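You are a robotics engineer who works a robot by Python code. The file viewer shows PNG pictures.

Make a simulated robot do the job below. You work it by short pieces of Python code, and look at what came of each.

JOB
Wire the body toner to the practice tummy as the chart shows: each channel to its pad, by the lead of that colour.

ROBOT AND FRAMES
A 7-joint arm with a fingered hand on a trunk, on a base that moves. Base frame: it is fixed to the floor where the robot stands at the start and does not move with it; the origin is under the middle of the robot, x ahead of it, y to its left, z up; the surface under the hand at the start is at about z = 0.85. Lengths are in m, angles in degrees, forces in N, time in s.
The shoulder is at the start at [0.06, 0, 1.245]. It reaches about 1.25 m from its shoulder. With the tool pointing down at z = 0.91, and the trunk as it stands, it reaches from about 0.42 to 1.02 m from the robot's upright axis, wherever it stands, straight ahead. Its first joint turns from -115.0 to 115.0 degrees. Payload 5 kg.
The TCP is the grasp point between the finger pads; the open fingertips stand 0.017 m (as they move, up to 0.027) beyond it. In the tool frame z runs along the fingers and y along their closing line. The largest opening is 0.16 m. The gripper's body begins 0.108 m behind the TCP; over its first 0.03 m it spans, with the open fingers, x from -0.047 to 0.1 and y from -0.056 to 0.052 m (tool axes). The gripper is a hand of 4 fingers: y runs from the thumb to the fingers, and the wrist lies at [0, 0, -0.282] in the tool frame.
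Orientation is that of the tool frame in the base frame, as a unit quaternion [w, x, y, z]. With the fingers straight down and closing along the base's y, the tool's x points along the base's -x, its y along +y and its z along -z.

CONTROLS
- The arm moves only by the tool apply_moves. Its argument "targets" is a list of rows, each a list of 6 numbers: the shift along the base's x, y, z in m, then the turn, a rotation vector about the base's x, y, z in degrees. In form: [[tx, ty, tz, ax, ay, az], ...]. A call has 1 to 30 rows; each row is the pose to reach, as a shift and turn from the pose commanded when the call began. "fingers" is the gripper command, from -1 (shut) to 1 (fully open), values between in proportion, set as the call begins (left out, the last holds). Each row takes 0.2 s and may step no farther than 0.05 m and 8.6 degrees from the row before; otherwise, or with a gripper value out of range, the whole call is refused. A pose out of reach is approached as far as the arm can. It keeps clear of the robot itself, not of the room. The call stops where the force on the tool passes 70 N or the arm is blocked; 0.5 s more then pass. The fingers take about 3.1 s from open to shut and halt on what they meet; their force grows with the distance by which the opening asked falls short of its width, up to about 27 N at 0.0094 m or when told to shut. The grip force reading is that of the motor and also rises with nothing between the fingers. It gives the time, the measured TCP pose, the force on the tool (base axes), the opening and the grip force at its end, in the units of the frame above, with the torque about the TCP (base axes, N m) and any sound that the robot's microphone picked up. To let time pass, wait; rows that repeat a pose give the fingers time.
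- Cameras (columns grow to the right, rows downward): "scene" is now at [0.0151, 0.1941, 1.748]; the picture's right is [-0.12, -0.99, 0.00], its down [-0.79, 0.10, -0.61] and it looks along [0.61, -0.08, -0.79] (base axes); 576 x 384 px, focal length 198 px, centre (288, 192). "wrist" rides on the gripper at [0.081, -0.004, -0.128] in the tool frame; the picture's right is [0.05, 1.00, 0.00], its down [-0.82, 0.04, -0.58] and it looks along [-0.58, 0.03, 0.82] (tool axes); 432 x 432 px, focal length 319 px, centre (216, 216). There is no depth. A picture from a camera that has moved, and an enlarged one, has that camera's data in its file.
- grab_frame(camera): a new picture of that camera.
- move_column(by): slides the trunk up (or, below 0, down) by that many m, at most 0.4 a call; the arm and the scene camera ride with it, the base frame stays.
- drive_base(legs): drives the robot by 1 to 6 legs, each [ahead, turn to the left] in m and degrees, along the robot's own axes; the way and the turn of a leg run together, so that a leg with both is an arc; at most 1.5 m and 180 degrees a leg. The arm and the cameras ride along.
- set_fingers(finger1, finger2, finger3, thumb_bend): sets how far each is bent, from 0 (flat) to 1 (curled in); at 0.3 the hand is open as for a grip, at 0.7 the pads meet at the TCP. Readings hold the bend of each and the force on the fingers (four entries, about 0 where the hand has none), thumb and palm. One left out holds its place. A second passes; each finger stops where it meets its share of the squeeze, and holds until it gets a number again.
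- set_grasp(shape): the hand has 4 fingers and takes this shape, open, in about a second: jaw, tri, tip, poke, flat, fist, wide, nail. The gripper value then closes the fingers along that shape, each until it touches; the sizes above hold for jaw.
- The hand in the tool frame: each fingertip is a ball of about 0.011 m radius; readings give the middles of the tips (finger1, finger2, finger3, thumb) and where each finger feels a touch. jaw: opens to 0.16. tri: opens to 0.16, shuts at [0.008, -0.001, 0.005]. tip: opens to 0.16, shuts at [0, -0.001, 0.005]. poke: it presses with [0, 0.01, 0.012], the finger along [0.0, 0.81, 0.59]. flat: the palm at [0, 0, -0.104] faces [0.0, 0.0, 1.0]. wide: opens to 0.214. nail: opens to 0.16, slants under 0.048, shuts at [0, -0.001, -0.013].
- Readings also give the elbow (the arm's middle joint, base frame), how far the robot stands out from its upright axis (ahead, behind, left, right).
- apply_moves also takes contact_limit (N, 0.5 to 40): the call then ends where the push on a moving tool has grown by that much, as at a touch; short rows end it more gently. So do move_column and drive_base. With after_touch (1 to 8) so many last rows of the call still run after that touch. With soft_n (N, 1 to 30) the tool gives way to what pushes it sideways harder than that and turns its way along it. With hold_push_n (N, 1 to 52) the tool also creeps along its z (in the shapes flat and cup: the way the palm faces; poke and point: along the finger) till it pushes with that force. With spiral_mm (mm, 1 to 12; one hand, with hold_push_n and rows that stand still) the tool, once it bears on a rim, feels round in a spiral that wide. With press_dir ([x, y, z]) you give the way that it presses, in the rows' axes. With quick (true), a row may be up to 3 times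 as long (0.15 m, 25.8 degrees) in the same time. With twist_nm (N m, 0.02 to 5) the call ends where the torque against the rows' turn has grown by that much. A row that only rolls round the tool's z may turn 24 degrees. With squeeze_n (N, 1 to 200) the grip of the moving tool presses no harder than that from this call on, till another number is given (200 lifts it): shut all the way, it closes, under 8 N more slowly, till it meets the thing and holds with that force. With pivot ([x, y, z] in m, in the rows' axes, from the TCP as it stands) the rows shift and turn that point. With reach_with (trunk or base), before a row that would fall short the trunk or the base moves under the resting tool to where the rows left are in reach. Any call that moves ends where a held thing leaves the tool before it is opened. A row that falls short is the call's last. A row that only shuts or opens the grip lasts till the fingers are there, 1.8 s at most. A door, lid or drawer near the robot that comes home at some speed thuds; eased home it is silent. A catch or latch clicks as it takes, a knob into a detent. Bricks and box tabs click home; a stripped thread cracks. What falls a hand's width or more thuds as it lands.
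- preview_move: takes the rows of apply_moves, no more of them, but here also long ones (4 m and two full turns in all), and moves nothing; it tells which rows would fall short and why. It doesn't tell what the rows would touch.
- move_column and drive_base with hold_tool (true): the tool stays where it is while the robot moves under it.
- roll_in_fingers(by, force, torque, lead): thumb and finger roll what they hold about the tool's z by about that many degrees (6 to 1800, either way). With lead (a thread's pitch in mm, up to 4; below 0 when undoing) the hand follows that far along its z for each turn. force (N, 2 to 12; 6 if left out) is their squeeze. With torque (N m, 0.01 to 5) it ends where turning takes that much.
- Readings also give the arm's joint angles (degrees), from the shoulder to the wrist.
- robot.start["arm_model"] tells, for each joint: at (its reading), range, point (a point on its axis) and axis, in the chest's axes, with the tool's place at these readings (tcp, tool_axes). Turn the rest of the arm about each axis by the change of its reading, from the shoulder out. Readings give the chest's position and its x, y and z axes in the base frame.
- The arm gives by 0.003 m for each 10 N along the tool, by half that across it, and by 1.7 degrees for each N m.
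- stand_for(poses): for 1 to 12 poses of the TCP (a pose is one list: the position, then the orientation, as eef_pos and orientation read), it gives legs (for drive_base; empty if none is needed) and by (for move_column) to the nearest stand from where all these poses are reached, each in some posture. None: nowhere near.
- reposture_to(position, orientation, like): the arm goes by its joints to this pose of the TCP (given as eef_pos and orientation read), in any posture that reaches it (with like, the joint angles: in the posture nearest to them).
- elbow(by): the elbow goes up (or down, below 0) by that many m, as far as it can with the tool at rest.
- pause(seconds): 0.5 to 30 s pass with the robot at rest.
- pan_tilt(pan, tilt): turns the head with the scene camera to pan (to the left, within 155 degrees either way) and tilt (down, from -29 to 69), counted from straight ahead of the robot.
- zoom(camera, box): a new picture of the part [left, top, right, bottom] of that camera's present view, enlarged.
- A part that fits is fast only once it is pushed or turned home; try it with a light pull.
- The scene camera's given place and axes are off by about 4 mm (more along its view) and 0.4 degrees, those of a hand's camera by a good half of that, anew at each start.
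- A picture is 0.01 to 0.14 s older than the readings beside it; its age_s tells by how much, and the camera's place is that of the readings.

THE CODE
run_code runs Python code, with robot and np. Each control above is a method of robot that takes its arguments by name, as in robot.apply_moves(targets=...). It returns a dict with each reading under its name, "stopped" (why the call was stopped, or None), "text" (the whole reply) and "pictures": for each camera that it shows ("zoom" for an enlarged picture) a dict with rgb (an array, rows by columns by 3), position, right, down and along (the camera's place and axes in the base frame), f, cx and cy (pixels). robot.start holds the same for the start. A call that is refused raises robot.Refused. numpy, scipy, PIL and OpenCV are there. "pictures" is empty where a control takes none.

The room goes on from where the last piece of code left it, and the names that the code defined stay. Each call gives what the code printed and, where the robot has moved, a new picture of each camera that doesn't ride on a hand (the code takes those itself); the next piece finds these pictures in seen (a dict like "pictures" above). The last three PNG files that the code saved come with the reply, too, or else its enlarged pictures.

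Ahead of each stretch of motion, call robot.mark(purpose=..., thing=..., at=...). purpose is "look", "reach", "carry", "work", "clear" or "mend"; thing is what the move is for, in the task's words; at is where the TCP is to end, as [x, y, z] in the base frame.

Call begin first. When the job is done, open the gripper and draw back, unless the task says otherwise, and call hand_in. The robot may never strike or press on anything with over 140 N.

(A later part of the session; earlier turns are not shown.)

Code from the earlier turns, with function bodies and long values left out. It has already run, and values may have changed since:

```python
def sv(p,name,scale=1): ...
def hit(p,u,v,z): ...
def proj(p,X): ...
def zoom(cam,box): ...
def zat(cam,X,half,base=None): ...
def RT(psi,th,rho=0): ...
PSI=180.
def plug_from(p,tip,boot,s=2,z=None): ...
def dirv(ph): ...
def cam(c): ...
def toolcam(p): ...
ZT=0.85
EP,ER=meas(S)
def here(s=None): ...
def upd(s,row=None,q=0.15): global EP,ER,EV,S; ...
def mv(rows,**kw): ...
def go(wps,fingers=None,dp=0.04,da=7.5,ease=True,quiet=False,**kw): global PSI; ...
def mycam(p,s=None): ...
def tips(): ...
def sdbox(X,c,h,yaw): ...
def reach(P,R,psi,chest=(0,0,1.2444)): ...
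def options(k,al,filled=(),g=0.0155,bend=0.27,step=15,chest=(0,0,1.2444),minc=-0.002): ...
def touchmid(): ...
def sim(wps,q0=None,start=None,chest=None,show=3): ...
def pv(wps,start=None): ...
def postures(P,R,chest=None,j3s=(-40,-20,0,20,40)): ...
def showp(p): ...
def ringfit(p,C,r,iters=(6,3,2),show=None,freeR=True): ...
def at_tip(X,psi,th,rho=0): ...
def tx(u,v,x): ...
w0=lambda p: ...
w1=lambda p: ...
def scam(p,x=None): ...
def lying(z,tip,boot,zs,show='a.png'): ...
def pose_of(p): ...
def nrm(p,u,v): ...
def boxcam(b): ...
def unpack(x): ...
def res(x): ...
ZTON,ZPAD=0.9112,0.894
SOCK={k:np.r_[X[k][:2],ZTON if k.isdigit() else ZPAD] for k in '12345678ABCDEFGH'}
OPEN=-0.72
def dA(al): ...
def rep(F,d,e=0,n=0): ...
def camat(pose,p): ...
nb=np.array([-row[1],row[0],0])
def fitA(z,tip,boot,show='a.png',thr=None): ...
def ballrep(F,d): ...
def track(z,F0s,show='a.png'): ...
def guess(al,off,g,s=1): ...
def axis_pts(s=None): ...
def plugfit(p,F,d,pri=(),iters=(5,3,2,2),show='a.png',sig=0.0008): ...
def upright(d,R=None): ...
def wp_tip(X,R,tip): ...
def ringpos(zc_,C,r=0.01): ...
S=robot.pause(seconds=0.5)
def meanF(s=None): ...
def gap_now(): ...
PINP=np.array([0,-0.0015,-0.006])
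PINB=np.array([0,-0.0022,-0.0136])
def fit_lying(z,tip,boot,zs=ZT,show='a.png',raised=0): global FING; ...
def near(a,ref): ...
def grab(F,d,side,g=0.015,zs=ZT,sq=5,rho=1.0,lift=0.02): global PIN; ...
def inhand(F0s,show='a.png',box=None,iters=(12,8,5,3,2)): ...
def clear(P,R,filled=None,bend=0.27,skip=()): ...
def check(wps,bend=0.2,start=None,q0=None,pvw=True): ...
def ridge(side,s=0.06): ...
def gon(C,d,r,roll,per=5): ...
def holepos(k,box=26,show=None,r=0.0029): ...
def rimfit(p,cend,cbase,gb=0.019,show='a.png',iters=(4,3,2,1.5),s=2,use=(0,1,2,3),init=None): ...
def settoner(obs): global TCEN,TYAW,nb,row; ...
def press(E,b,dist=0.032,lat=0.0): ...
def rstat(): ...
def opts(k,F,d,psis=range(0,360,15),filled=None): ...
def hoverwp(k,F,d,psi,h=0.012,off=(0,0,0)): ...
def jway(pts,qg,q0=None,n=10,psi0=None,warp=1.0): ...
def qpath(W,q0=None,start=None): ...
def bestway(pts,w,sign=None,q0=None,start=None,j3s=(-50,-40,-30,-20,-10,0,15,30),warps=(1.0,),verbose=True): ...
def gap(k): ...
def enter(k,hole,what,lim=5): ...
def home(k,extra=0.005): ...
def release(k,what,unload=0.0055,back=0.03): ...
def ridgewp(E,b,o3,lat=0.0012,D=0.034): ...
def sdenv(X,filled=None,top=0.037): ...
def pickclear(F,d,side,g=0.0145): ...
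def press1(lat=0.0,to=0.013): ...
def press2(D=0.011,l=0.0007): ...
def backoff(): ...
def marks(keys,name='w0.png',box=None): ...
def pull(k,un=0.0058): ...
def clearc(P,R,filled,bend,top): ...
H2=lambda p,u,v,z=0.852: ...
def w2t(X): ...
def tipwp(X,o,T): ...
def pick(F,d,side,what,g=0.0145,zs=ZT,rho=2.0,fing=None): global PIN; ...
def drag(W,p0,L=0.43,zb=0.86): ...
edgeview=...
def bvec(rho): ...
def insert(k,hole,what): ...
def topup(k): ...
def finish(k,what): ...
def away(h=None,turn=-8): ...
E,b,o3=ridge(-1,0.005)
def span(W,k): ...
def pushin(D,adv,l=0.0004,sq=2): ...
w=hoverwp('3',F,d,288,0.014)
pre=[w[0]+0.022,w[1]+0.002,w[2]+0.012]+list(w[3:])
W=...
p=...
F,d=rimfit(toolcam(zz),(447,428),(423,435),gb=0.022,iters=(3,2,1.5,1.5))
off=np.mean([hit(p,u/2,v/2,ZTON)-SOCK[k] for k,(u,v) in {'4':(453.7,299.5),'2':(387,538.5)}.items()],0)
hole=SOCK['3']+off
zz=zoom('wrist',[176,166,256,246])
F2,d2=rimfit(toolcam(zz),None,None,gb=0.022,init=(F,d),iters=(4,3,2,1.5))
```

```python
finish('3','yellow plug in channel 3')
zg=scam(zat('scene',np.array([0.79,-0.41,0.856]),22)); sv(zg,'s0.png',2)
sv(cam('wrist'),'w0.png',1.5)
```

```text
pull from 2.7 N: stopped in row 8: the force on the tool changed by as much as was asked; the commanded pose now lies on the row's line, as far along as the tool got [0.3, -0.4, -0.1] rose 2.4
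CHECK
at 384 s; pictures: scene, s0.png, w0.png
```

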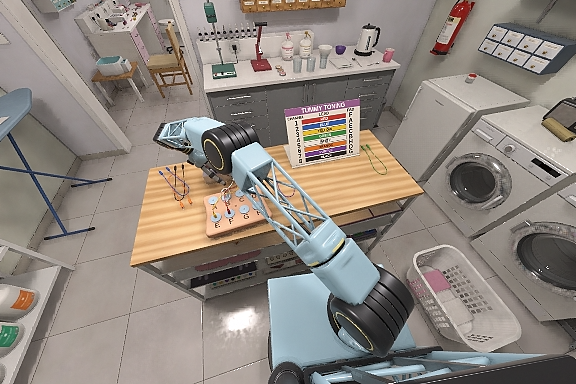

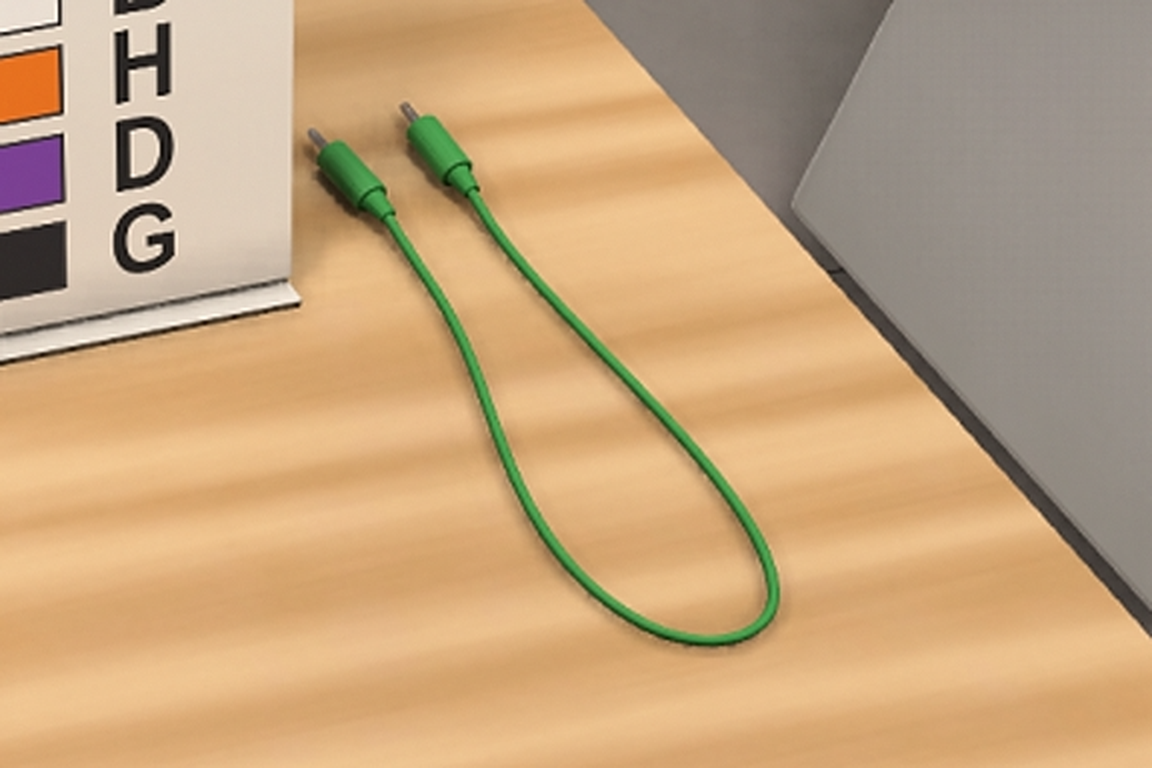

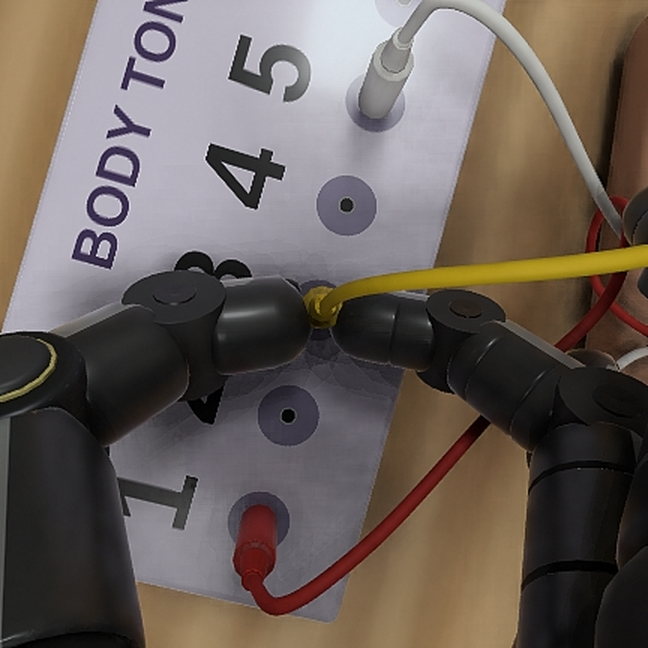

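```python
def repress(k,D=0.0075):
    mv([[0,0,-D*0.4],[0,0,-D*0.8],[0,0,-D],[0,0,-D],[0,0,-D]]);upd(S);print('pressed',meanF(),'face above %.1f'%gap(k),'snap' in S['text']);topup(k)
repress('3',0.008)
release('3','yellow plug in channel 3',unload=meanF()[2]*0.00045)
for uv in ((390,216),(440,300),(480,390),(520,490),(560,555),(620,610),(700,640),(760,625),(772,570),(720,478),(620,368),(474,192)): print(uv,H2(zg,*uv))
```

```text
pressed [ 1.66 -0.03 12.55] face above -1.5 False
open 0.0229 [0.1, 0.2, -0.3] [0.0, 0.0, 0.0, 0.1, 0.1, 0.1]
(390, 216) [ 0.8883 -0.3947  0.852 ]
(440, 300) [ 0.8441 -0.3957  0.852 ]
(480, 390) [ 0.7995 -0.3923  0.852 ]
(520, 490) [ 0.7525 -0.3872  0.852 ]
(560, 555) [ 0.7227 -0.3884  0.852 ]
(620, 610) [ 0.6971 -0.3977  0.852 ]
(700, 640) [ 0.6814 -0.4173  0.852 ]
(760, 625) [ 0.6851 -0.4387  0.852 ]
(772, 570) [ 0.7075 -0.4529  0.852 ]
(720, 478) [ 0.7494 -0.4541  0.852 ]
(620, 368) [ 0.8037 -0.443   0.852 ]
(474, 192) [ 0.8968 -0.4287  0.852 ]
at 387 s; pictures: scene
```

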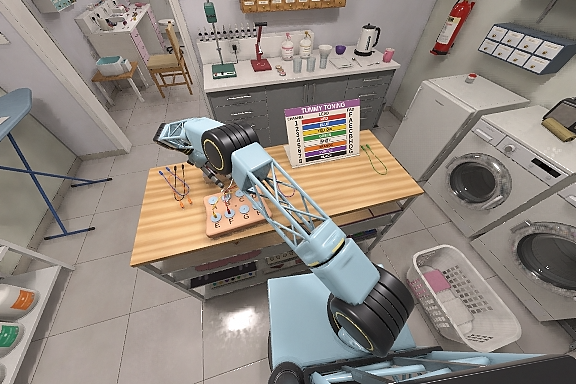

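```python
PIN=PINP;o=[135,-10,-8];zt_=0.85+0.0115
T1=np.array(S['fingertips'][0]);T3=np.array(S['fingertips'][2]);print(T1,T3)
top=tipwp([0.727,-0.413,zt_+0.012],o,T1)
W=away()+[[0.69,0.36,1.08,250,12,2],[0.60,-0.05,1.06,195,0,0],[0.62,-0.43,0.96,145,-8,-6],top]
print(check(W,bend=0.02));q=sim(W)
path=[[0.727,-0.413],[0.70,-0.383],[0.655,-0.335],[0.59,-0.2],[0.525,0.03]]
Wd=[tipwp(p_+[zt_],[135-3*i,-10,-8],T1) for i,p_ in enumerate(path)]
sim(Wd,q0=q,start=np.array(top));print(check(Wd,bend=0.02,start=np.array(top),q0=q,pvw=False))
R=RT(*o);print('other tip higher by',(R@(T3-T1))[2],'thumb',(R@(np.array([0,-0.024,-0.014])-T1))[2],'f2',(R@(np.array([0,0.022,-0.0116])-T1))[2])
```

```text
[ 0.0301  0.1247 -0.015 ] [-0.0304  0.1257 -0.0144]
clear min (0.0126, 'f1/table') at row 31 of 31 end (0.0126, 'f1/table') | q end [ 26  49 -18  88   7  36 -88] max dq 9.0 ik err 0.0000 elbow [ 0.41 -0.19  1.44]
[  0.66   -0.524   0.887 135.    -10.     -8.   ] 16 rows: every row is in reach
True
1 [  0.77   0.46   0.96 287.08  34.17   3.55] [ -37   65   12   48  -39   90 -146] 0.0000 elbow [0.43 0.29 1.32]
4 [  0.75   0.45   1.03 270.23  20.93   3.23] [ -31   57   16   51  -27   91 -135] 0.0000 elbow [0.43 0.24 1.38]
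7 [  0.69   0.36   1.08 250.67  12.21   2.03] [ -21   39   18   77  -17   77 -119] 0.0000 elbow [0.38 0.14 1.5 ]
10 [  0.65   0.25   1.08 232.4    7.23   1.37] [ -13   28   15   96  -10   64 -111] 0.0000 elbow [0.32 0.07 1.56]
13 [  0.62   0.14   1.07 217.85   4.14   0.94] [  -5   20   11  108   -5   56 -109] 0.0000 elbow [0.27 0.03 1.6 ]
16 [  0.6    0.02   1.07 203.94   1.61   0.44] [   3   16    6  116   -2   51 -109] 0.0000 elbow [ 0.24 -0.    1.61]
19 [  0.6   -0.1    1.05 188.68  -1.11  -0.43] [  10   16    0  117    0   46 -109] 0.0000 elbow [ 0.23 -0.03  1.61]
22 [  0.6   -0.21   1.03 172.84  -3.62  -2.03] [  16   19   -5  115    1   42 -105] 0.0000 elbow [ 0.26 -0.06  1.6 ]
25 [  0.61  -0.33   1.   157.66  -5.91  -4.04] [  21   26  -11  110    2   38 -100] 0.0000 elbow [ 0.3  -0.1   1.57]
28 [  0.62  -0.44   0.96 144.23  -8.14  -6.13] [ 24  36 -15 101   5  36 -94] 0.0000 elbow [ 0.35 -0.14  1.52]
31 [  0.66  -0.52   0.89 135.   -10.    -8.  ] [ 26  49 -18  88   7  36 -88] 0.0000 elbow [ 0.41 -0.19  1.44]
1 [  0.64  -0.51   0.88 133.24 -10.    -8.  ] [ 25  47 -18  92   7  33 -86] 0.0000 elbow [ 0.41 -0.18  1.45]
4 [  0.57  -0.42   0.88 128.45 -10.    -8.  ] [ 18  40 -22 110   7  25 -80] 0.0000 elbow [ 0.39 -0.13  1.5 ]
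7 [  0.51  -0.32   0.88 126.33 -10.    -8.  ] [  8  34 -25 124   8  19 -73] 0.0000 elbow [ 0.37 -0.06  1.53]
10 [  0.48  -0.21   0.88 124.66 -10.    -8.  ] [ -7  30 -30 135   9  15 -63] 0.0000 elbow [0.34 0.01 1.56]
13 [  0.44  -0.1    0.88 123.33 -10.    -8.  ] [-25  28 -34 142  12  14 -51] 0.0000 elbow [0.31 0.09 1.57]
14 [  0.44  -0.06   0.88 123.   -10.    -8.  ] [-32  28 -36 144  13  14 -47] 0.0000 elbow [0.3  0.12 1.57]
clear min (0.0006, 'f1/table') at row 1 of 14 end (0.0006, 'f1/table') | q end [-32  28 -36 144  13  14 -47] max dq 7.0 ik err 0.0000 elbow [0.3  0.12 1.57]
True
other tip higher by 0.009679166551138473 thumb 0.0248957596318202 f2 0.016153260175680095
at 387 s; pictures: scene
```

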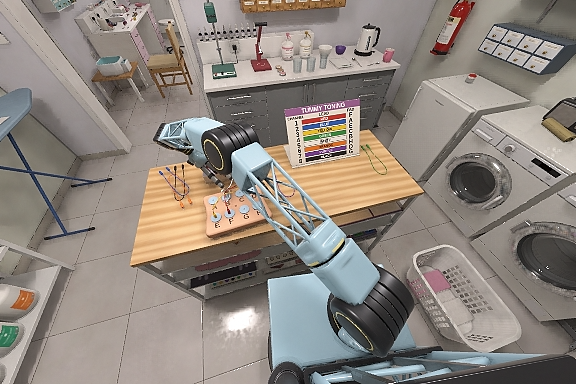

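```python
robot.mark(purpose='reach',thing='green lead loop',at=[float(v) for v in top[:3]])
go(W,quiet=True)
def touchdown(i=0):
    mv([[0,0,-0.003*k] for k in range(1,7)],contact_limit=1.5);upd(S);print('tip',tips()[i],S['finger forces'],bool(S['stopped']))
touchdown()
zg=scam(zat('scene',np.array([0.72,-0.41,0.856]),24)); sv(zg,'s0.png',1.5)
zp=scam(zat('scene',np.array([0.64,0.38,0.9]),34)); sv(zp,'s1.png',2)
```

```text
tip [ 0.7274 -0.4124  0.8605] [0.6, 0.0, 0.0, 0.0, 0.0, 0.0] True
at 397 s; pictures: scene, s0.png, s1.png
```

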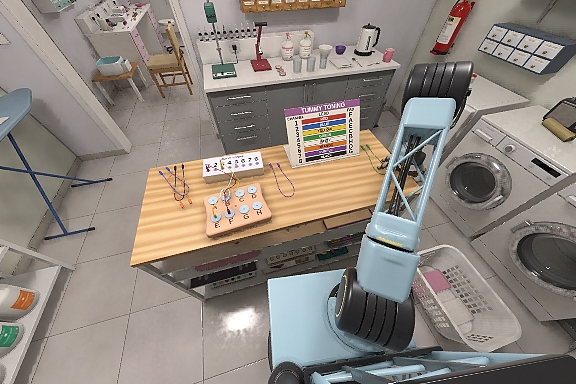

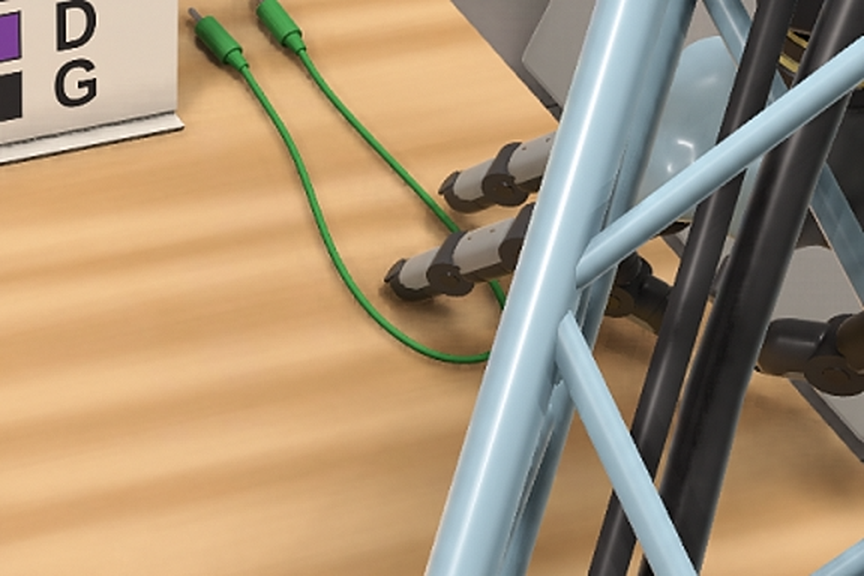

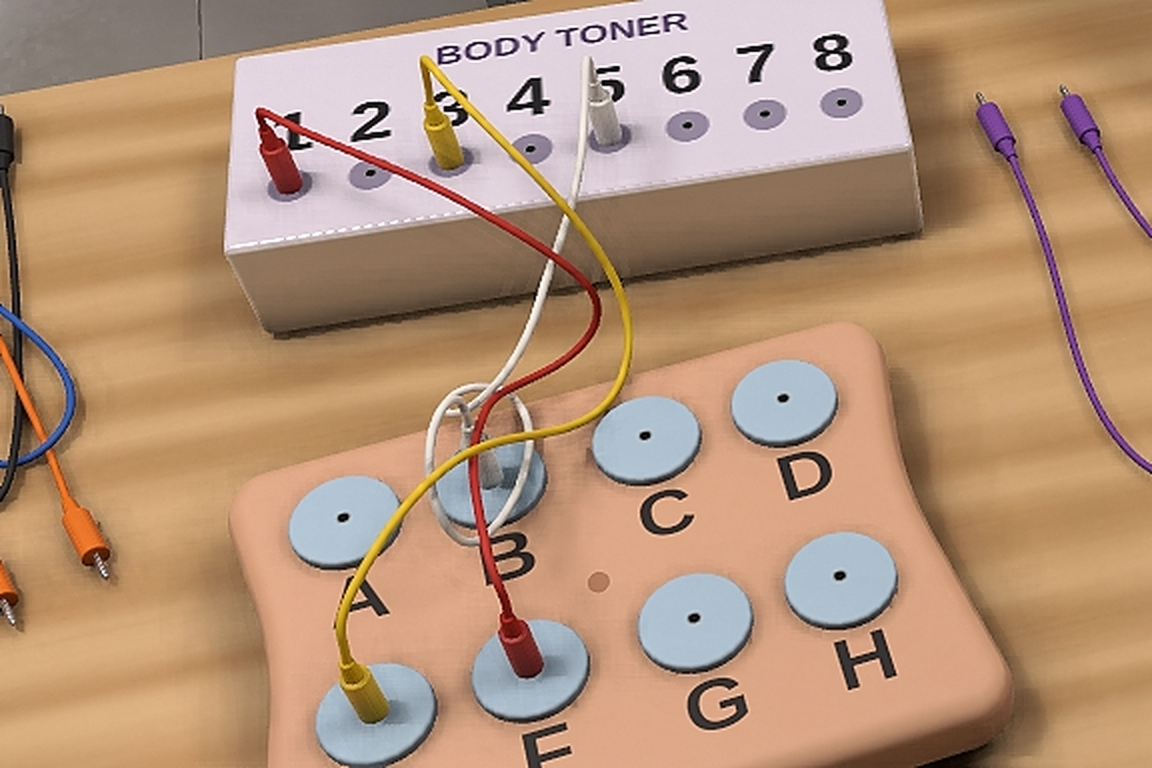

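```python
T1=np.array(S['fingertips'][0]);zt_=tips()[0][2]+0.0002
path=[[0.70,-0.383],[0.655,-0.335],[0.595,-0.2],[0.545,0.03]]
Wd=[tipwp(p_+[zt_],[132-3*i,-10,-8],T1) for i,p_ in enumerate(path)]
robot.mark(purpose='work',thing='green lead drawn clear of the chart',at=[float(v) for v in Wd[-1][:3]])
go(Wd,dp=0.028);print(tips()[0],S['finger forces'])
zg=scam(zat('scene',np.array([0.66,-0.18,0.856]),38)); sv(zg,'s0.png',2);sv(cam('wrist'),'w0.png',1.5)
```

```text
t=402.1 pinch [ 0.4568 -0.0645  0.8742] ang [123.   -9.8  -7.9] F [0.6, 0.8, 1.9] open 0.0233 grip 0.1 q [-30  29 -35 141  13  16 -47] stopped: None
   > touch: [[0.032, 0.1247, -0.0047], -, -, -]
[0.5432 0.029  0.8598] [2.2, 0.0, 0.0, 0.0, 0.1, 0.0]
at 402 s; pictures: scene, s0.png, w0.png
```

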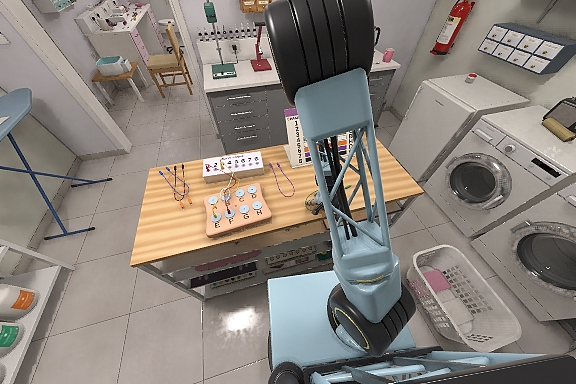

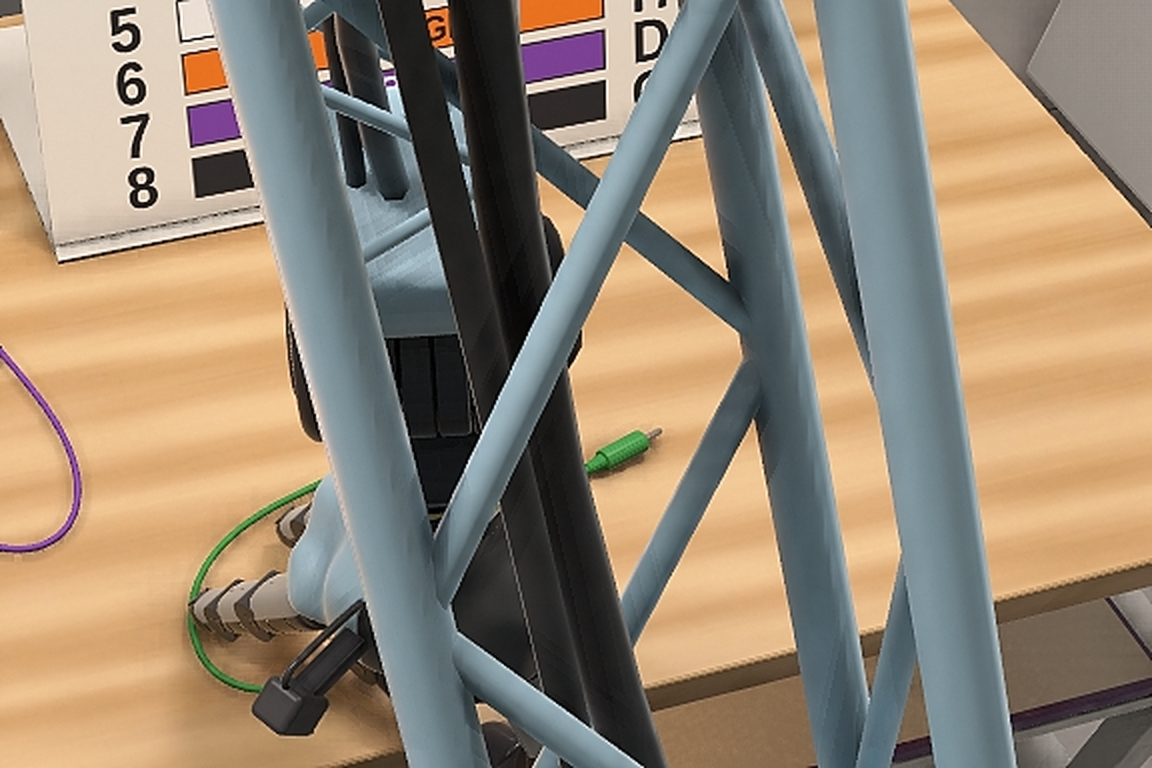

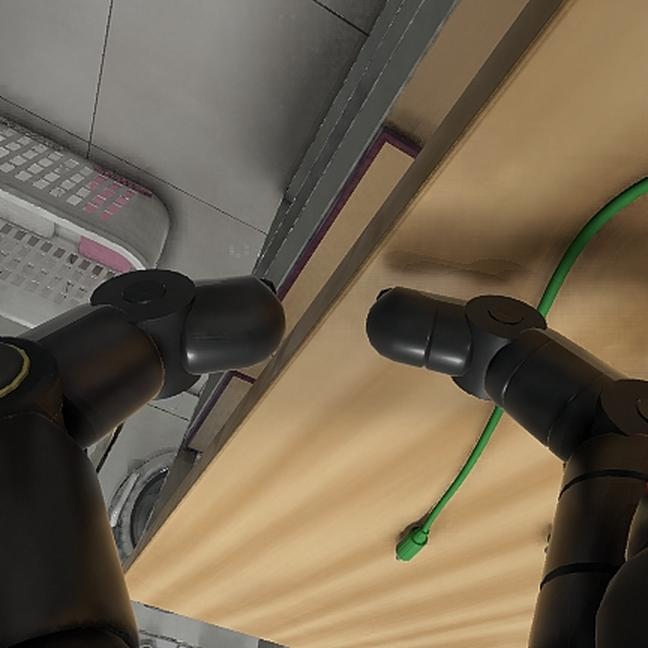

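```python
Fg,phg,L=plug_from(zg,(661,431),(586,469));print(Fg,phg,L,pickclear(Fg,dirv(phg),-1))
pw=mycam(zoom('wrist',[240,300,400,400]));sv(pw,'w0.png',2)
p=mycam(cam('wrist'));print(hit(p,402/1.5,557/1.5,0.856),hit(p,425/1.5,527/1.5,0.856),proj(p,Fg)*1.5)
```

```text
[ 0.6208 -0.2098  0.856 ] 292.8890088852784 0.049900607661746726 [(0.0757, 'f3/chart'), (0.0922, 'f3/chart')]
[ 0.6302 -0.2202  0.856 ] [ 0.607  -0.1756  0.856 ] [402.2604 548.453 ]
at 402 s; pictures: w0.png
```

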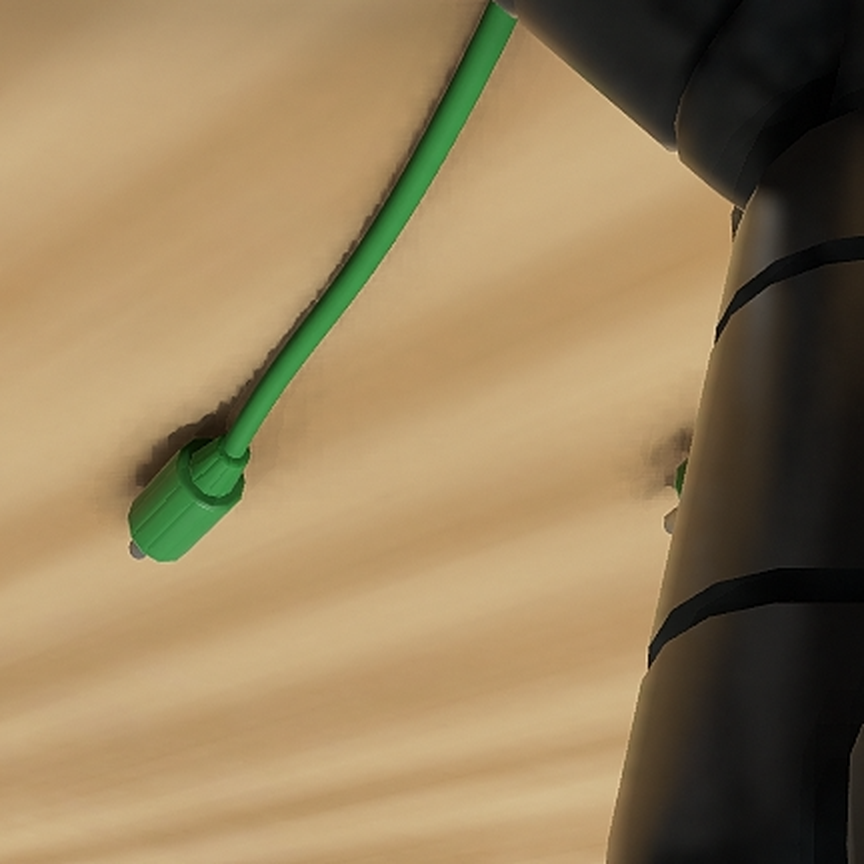

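```python
print(H2(pw,668,522,0.856))
G=Fg-dirv(phg)*0.0145;h=here()
W=[[h[0]+0.004,h[1]-0.012,h[2]+0.025,123,-8,-5],[0.56,-0.15,0.915,117,-2,0],[G[0],G[1],0.895,phg-180,0,1]]
if check(W,bend=0.02):
    robot.mark(purpose='reach',thing='green lead plug',at=[float(G[0]),float(G[1]),0.86])
    go(W,dp=0.035)
    z=mycam(zoom('wrist',[136,96,296,256])); sv(z,'w0.png',2);sv(cam('wrist'),'w1.png',1.5)
```

```text
[ 0.6667 -0.1409  0.856 ]
clear min (0.0379, 'f1/table') at row 1 of 6 end (0.045, 'f1/table') | q end [  1  35 -23 115  25  34 -64] max dq 8.0 ik err 0.0000 elbow [ 0.38 -0.02  1.53]
[  0.615  -0.196   0.895 112.889   0.      1.   ] 6 rows: every row is in reach
t=404.3 pinch [ 0.6148 -0.1964  0.8937] ang [112.9   0.2   0.6] F [0.5, 0.4, -0.1] open 0.0233 grip 0.1 q [ -1  36 -25 115  27  35 -66] stopped: None
at 404 s; pictures: scene, w0.png, w1.png
```

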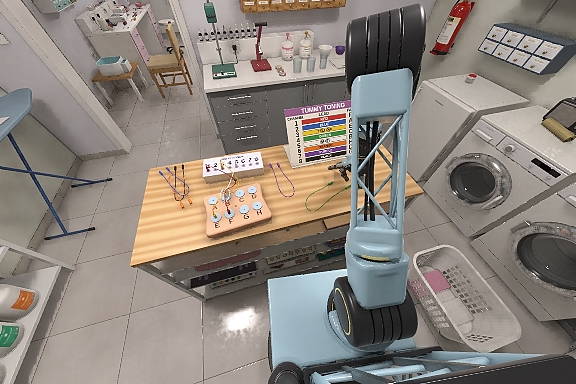

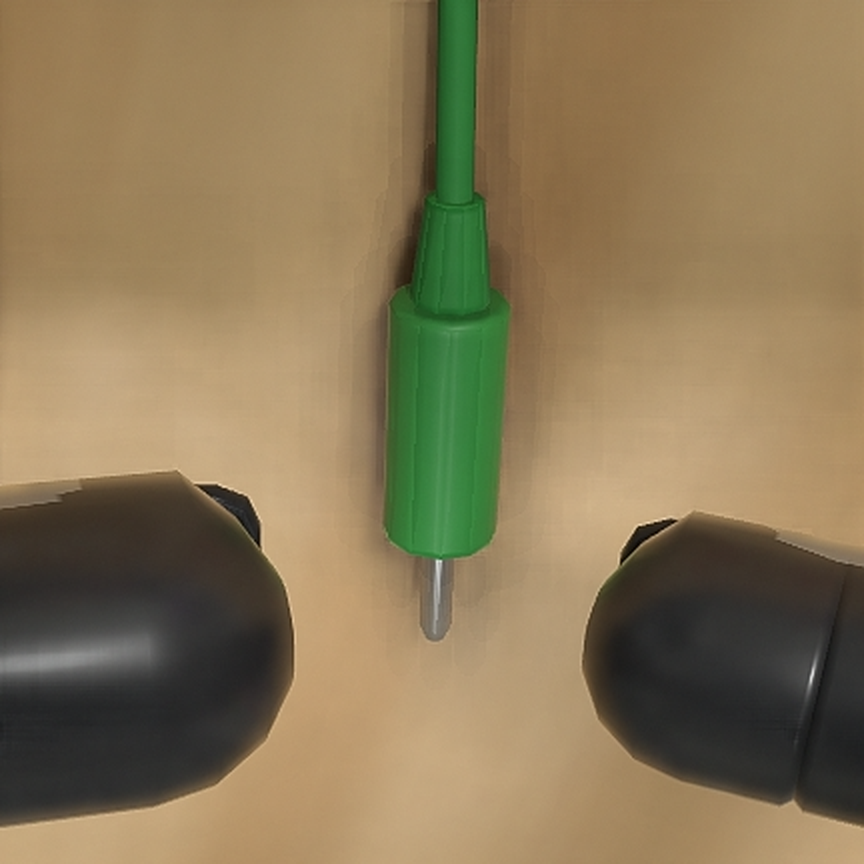

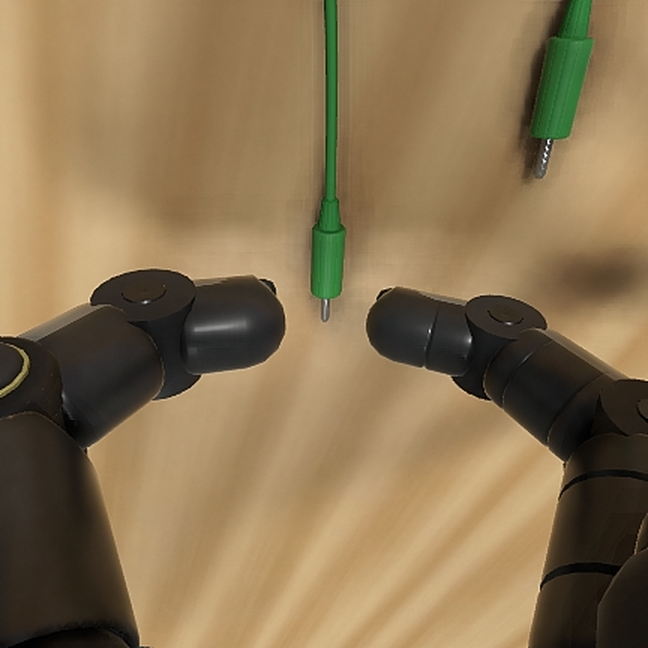

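```python
def pick(F,d,side,what,g=0.014,zs=ZT,rho=1.0,fing=None,sq=3.5,push=3.5):
    global PIN
    PIN=PINP;ph=np.degrees(np.arctan2(d[1],d[0]));psi=near(ph+(0 if side>0 else 180),PSI);G=F-d*g
    robot.mark(purpose='reach',thing=what,at=[float(G[0]),float(G[1]),zs])
    go([[G[0],G[1],zs+0.0135,psi,0,rho]],dp=0.012,quiet=True,fingers=fing)
    mv([[0,0,-0.002*k] for k in range(1,8)],contact_limit=2.5);print('down',here()[:3],S['finger forces'],S.get('touch'),bool(S['stopped']))
    if here()[2]>zs+0.0078: print('too high');return None,None
    mv([[0,0,0]]*2,fingers=-1,squeeze_n=sq,hold_push_n=push,press_dir=[0,0,-1]);print('shut',S['opening'],S['finger forces'],S.get('touch'))
    robot.mark(purpose='carry',thing=what,at=[float(G[0]),float(G[1]),zs+0.025])
    mv([[0,0,0.006],[0,0,0.014],[0,0,0.024]]);print(S['opening'],S['finger forces'],S.get('touch'));PIN=PINB
    return inhand([guess(0,0.006,g,side)])
def atridge():
    global F,d
    F,d=inhand([(F,d),guess(15,0.012,0.019,-1),guess(-8,0.014,0.015,-1),guess(5,0.007,0.015,-1),guess(25,0.012,0.02,-1)],show='a.png',iters=(8,5,3,2));edgeview()
    for nm_,t in (('boot end',0.036),('rim',0.026)):
        B_=EP+ER@(F-d*t);print(nm_,'b %.4f y %.4f s %.4f'%((B_-E)@b,(B_-E)@ER[:,1],(B_-E)@nb))
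F,d,ph=fit_lying(z,(435,639),(455,202),show=None)
F,d=pick(F,d,-1,'green lead plug')
if F is not None and S['finger forces'][1]>1.5:
    E,b,o3=ridge(-1,0.015);wr=ridgewp(E,b,o3,lat=0.0008)
    W=bestway([[0.63,-0.13,0.96],[0.68,0.06,1.01],[0.77,0.18,0.985]],wr,sign=-1,warps=(0.85,1,1.25))
    if check(W,bend=0.22):
        robot.mark(purpose='carry',thing='green lead plug',at=[float(v) for v in wr[:3]])
        go(W);print(S['finger forces']);atridge()
        zp=scam(zat('scene',np.array([0.66,0.05,0.87]),36)); sv(zp,'s0.png',1.5)
```

```text
picked [ 0.6232 -0.2101  0.856 ] 293.8 L 0.0498 fit [ 0.6226 -0.2088  0.8581] 293.8 slope -1.0 e 0.21 n 217
down [ 0.616  -0.1971  0.8554] [0.0, 0.0, 0.0, 0.1, 1.4, 0.0] [None, None, None, [-0.0006, -0.0238, -0.0007]] True
shut 0.006 [2.9, 2.2, 2.4, 0.1, 2.2, 0.0] [[0.0307, 0.1114, 0.0024], [-0.0002, 0.0037, -0.0093], [-0.0303, 0.1117, 0.0032], [-0.0004, -0.0075, -0.0096]]
0.006 [0.0, 2.3, 0.1, 0.1, 2.2, 0.0] [None, [-0.0003, 0.0036, -0.0091], None, [0.0005, -0.0065, -0.0091]]
face [-0.0133 -0.0022 -0.0074] alpha 0.1 skew 0.3 tip [-0.0273 -0.0021 -0.0074] err 0.21 n 165 axis z at x=0: -0.0074
   ball line: 13.3 mm behind the face, off axis 6.2 mm
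cost 501 aim [-25  46 -20 120 -29 -57 -17] warp 0.85 ends [  7  45  19 120 -23 -46 -46] rows 14 max dq 9 psi 185
cost 502 aim [-17  44 -10 120 -28 -54 -24] warp 0.85 ends [ 12  47  24 120 -22 -44 -51] rows 14 max dq 9 psi 185
cost 503 aim [-33  48 -30 120 -29 -60 -10] warp 0.85 ends [  3  44  13 120 -25 -47 -41] rows 14 max dq 8 psi 185
clear min (0.0384, 'th/toner') at row 14 of 14 end (0.0384, 'th/toner') | q end [  7  45  19 120 -23 -46 -46] max dq 9.0 ik err 0.0000 elbow [ 0.44 -0.04  1.46]
[  0.814   0.206   0.936 184.816 -55.     45.   ] 14 rows: every row is in reach
t=414.0 pinch [0.7777 0.1912 0.979 ] ang [177.7 -51.8  40.9] F [-0.9, 0.5, 0.8] open 0.0 grip 1.8 q [  1  36  13 126 -15 -42 -45] stopped: stopped in row 15: the held thing left the tool; the commanded pose is now the measured one
   > heard: thud
   > stopped in row 15: the held thing left the tool; the commanded pose is now the measured one
[0.1, 0.0, 0.1, 0.0, 0.0, 0.0]
face [-0.0194 -0.0013 -0.0008] alpha -8.2 skew 2.2 tip [-0.0333 -0.0008 -0.0028] err 0.26 n 43 axis z at x=0: 0.0020
   ball line: 17.3 mm behind the face, off axis 15.4 mm
lateral 0.0144
boot end b 0.0496 y 0.0140 s -0.0312
rim b 0.0586 y 0.0144 s -0.0269
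at 414 s; pictures: scene, a.png, w0.png, s0.png
```

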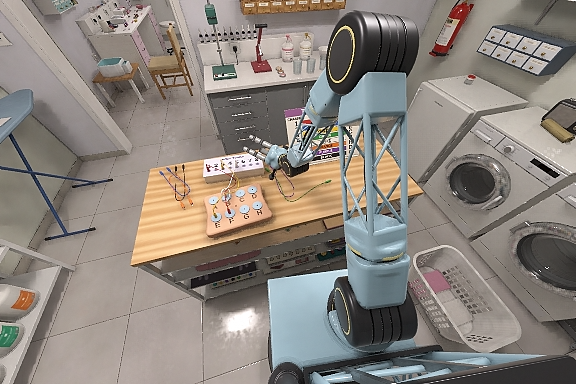

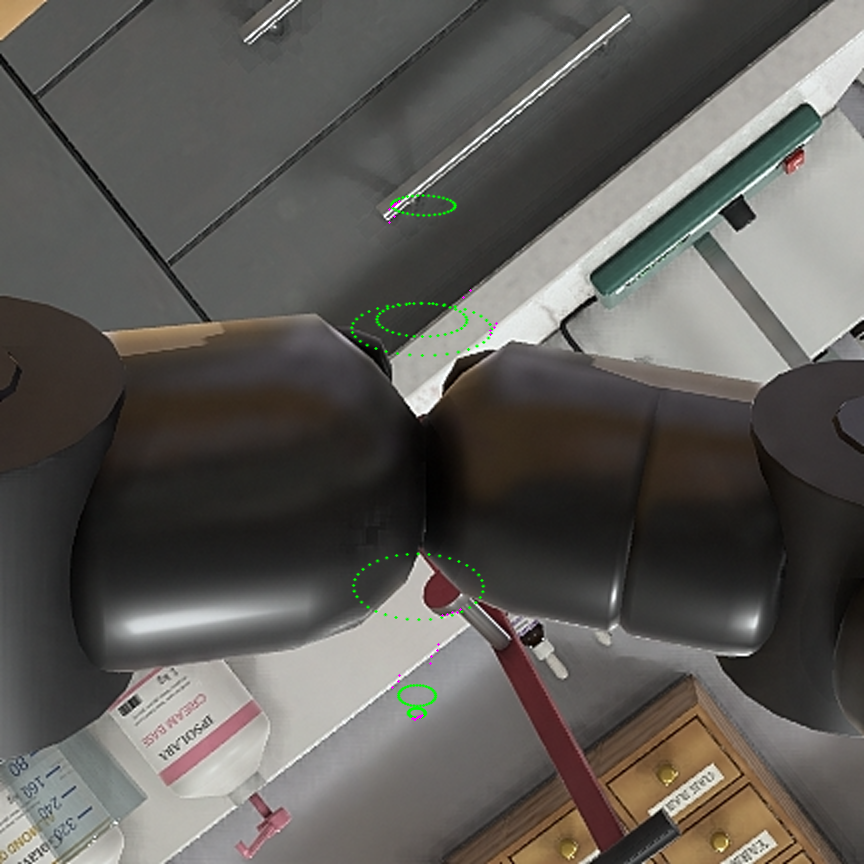

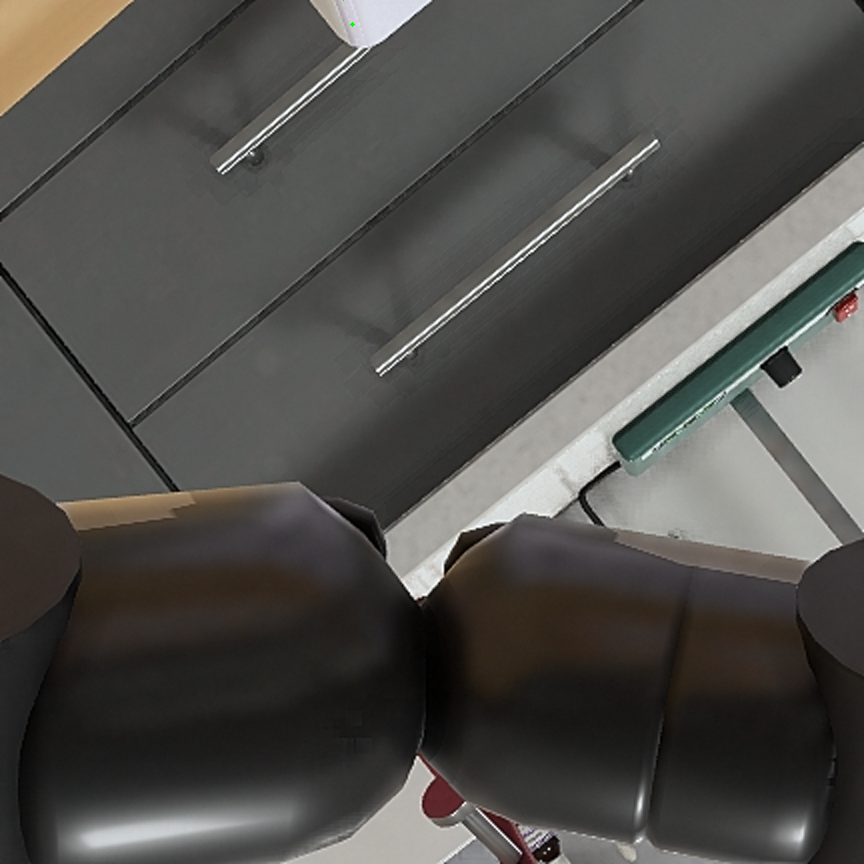

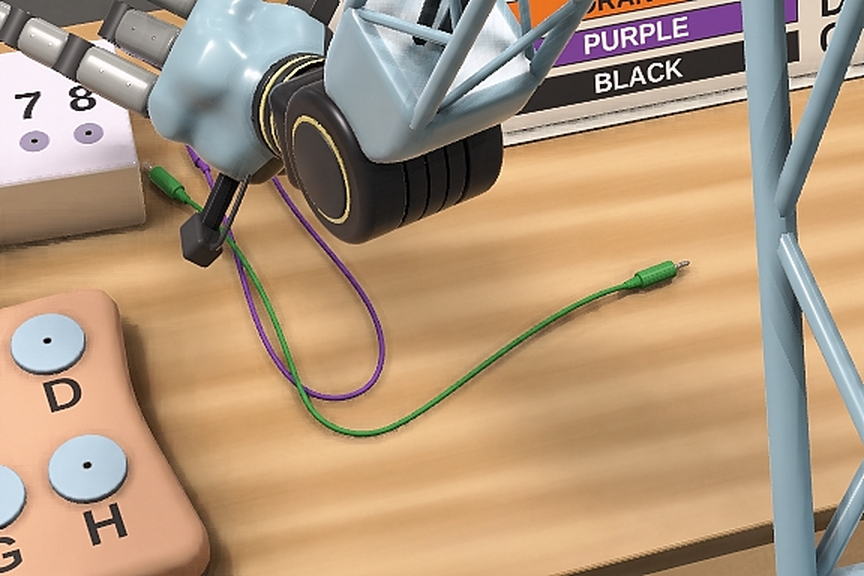

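```python
upd(S);PIN=PINP
Fg,phg,L=plug_from(zp,(689,263),(625,285),s=1.5);print(Fg,phg,L,pickclear(Fg,dirv(phg),-1))
GD=hit(zp,190/1.5,200/1.5,0.856);print('dropped boot',GD)
G=Fg-dirv(phg)*0.0145
w=[G[0],G[1],0.895,phg-180,0,1]
W=bestway([[0.70,0.08,0.99],[0.655,-0.06,0.94]],w,sign=1,warps=(0.7,0.85,1),j3s=(-30,-20,-10,0,15))
if check(W,bend=0.02):
    robot.mark(purpose='mend',thing='green lead plug',at=[float(G[0]),float(G[1]),0.86])
    go(W,fingers=OPEN)
    z=mycam(zoom('wrist',[136,96,296,256])); sv(z,'w0.png',2)
```

```text
[ 0.6728 -0.1201  0.856 ] 285.93446052338 0.04898016615026733 [(0.0145, 'f3/chart'), (0.0316, 'f3/chart')]
dropped boot [0.7778 0.1937 0.856 ]
cost 251 aim [ 22  36  15 111 -15  34 -13] warp 0.7 ends [ 13  35   4 111  -4  33 -23] rows 11 max dq 10 psi 106
cost 255 aim [ 10  35   0 111   1  33 -27] warp 0.7 ends [  7  35  -4 111   5  33 -30] rows 11 max dq 10 psi 106
cost 257 aim [ 22  36  15 111 -15  34 -13] warp 0.85 ends [ 14  35   5 111  -5  33 -22] rows 11 max dq 9 psi 106
clear min (0.0266, 'f3/chart') at row 11 of 11 end (0.0266, 'f3/chart') | q end [ 13  35   4 111  -4  33 -23] max dq 9.0 ik err 0.0000 elbow [ 0.37 -0.07  1.53]
[  0.669  -0.106   0.895 105.934   0.      1.   ] 11 rows: every row is in reach
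t=417.1 pinch [ 0.6718 -0.1091  0.8928] ang [105.9  -0.1   0.7] F [-0.7, 0.2, 0.7] open 0.0213 grip 0.0 q [ 13  35   4 110  -3  34 -23] stopped: None
at 417 s; pictures: scene, w0.png
```

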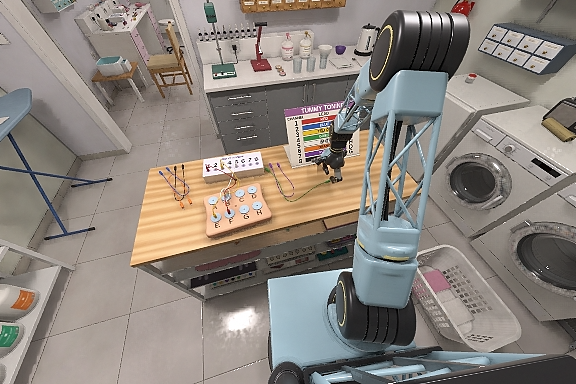

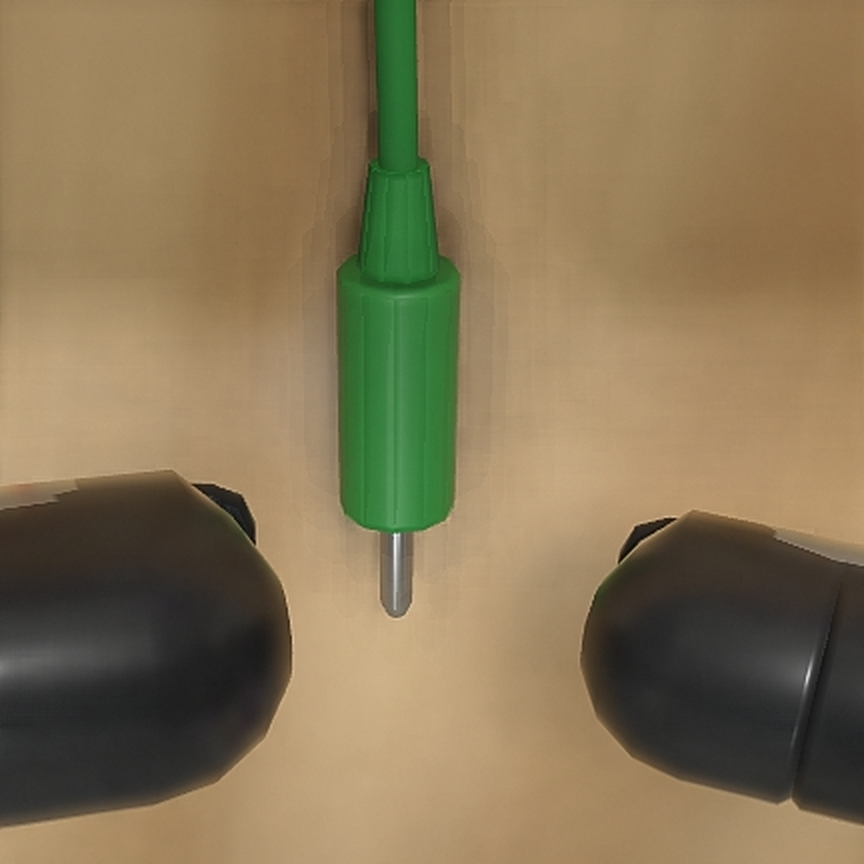

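```python
F,d,ph=fit_lying(z,(396,616),(399,167),show=None);print(pickclear(F,d,-1))
F,d=pick(F,d,-1,'green lead plug',sq=6,push=5)
if F is not None and S['finger forces'][1]>1.5:
    E,b,o3=ridge(-1,0.015);wr=ridgewp(E,b,o3,lat=0.0008)
    W=bestway([[0.69,-0.04,0.935],[0.745,0.1,0.975],[0.79,0.18,0.968]],wr,sign=-1,warps=(0.85,1,1.25))
    if check(W,bend=0.22):
        robot.mark(purpose='carry',thing='green lead plug',at=[float(v) for v in wr[:3]])
        go(W);print(S['finger forces']);atridge()
        zp=scam(zat('scene',np.array([0.66,0.1,0.87]),30)); sv(zp,'s0.png',1.5)
```

```text
picked [ 0.6732 -0.1219  0.856 ] 287.9 L 0.0499 fit [ 0.6728 -0.1205  0.858 ] 287.9 slope -1.4 e 0.16 n 219
[(0.0148, 'f3/chart'), (0.0317, 'f3/chart')]
down [ 0.6678 -0.1061  0.854 ] [0.1, 0.1, 0.0, 0.1, 1.1, 0.0] [None, None, None, [0.0002, -0.0237, -0.0017]] True
shut 0.007 [1.8, 3.3, 4.2, 0.1, 3.4, 0.1] [[0.0301, 0.1175, 0.0002], [0.0006, 0.0036, -0.0102], [-0.0299, 0.1161, 0.0007], [-0.0006, -0.0074, -0.011]]
0.0043 [0.1, 4.9, 0.1, 0.0, 4.8, 0.0] [None, [0.0001, 0.0043, -0.0087], None, [0.0005, -0.0074, -0.0102]]
face [-0.0138 -0.0023 -0.0079] alpha 0.5 skew -0.2 tip [-0.0278 -0.0023 -0.0078] err 0.21 n 162 axis z at x=0: -0.0080
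   ball line: 13.9 mm behind the face, off axis 5.6 mm
cost 251 aim [ 16  49  30 120 -20 -43 -56] warp 1.25 ends [  9  46  21 120 -23 -45 -47] rows 12 max dq 9 psi 185
cost 251 aim [  4  45  15 120 -24 -47 -43] warp 1.25 ends [  3  44  13 120 -25 -47 -41] rows 12 max dq 9 psi 185
cost 256 aim [  4  45  15 120 -24 -47 -43] warp 1 ends [  4  45  14 120 -24 -47 -42] rows 12 max dq 8 psi 185
clear min (0.0241, 'f3/chart') at row 6 of 12 end (0.0384, 'th/toner') | q end [  9  46  21 120 -23 -45 -47] max dq 9.0 ik err 0.0000 elbow [ 0.44 -0.05  1.46]
[  0.814   0.206   0.936 184.816 -55.     45.   ] 12 rows: every row is in reach
t=426.1 pinch [0.8124 0.2063 0.9348] ang [184.9 -54.9  44.6] F [-0.1, -0.4, 0.3] open 0.004 grip 6.5 q [  9  46  21 120 -23 -45 -48] stopped: None
   > touch: [-, [-0.0004, 0.0049, -0.0087], -, [-0.0007, -0.0071, -0.0083]]
[0.0, 4.7, 0.1, 0.0, 4.7, 0.0]
face [-0.0148 -0.0022 -0.0063] alpha -0.6 skew -0.0 tip [-0.0288 -0.0022 -0.0065] err 0.31 n 161 axis z at x=0: -0.0062
   ball line: 14.7 mm behind the face, off axis 7.4 mm
lateral 0.0002
boot end b 0.0114 y 0.0002 s -0.0072
rim b 0.0196 y 0.0002 s -0.0015
at 426 s; pictures: scene, a.png, w0.png, s0.png
```

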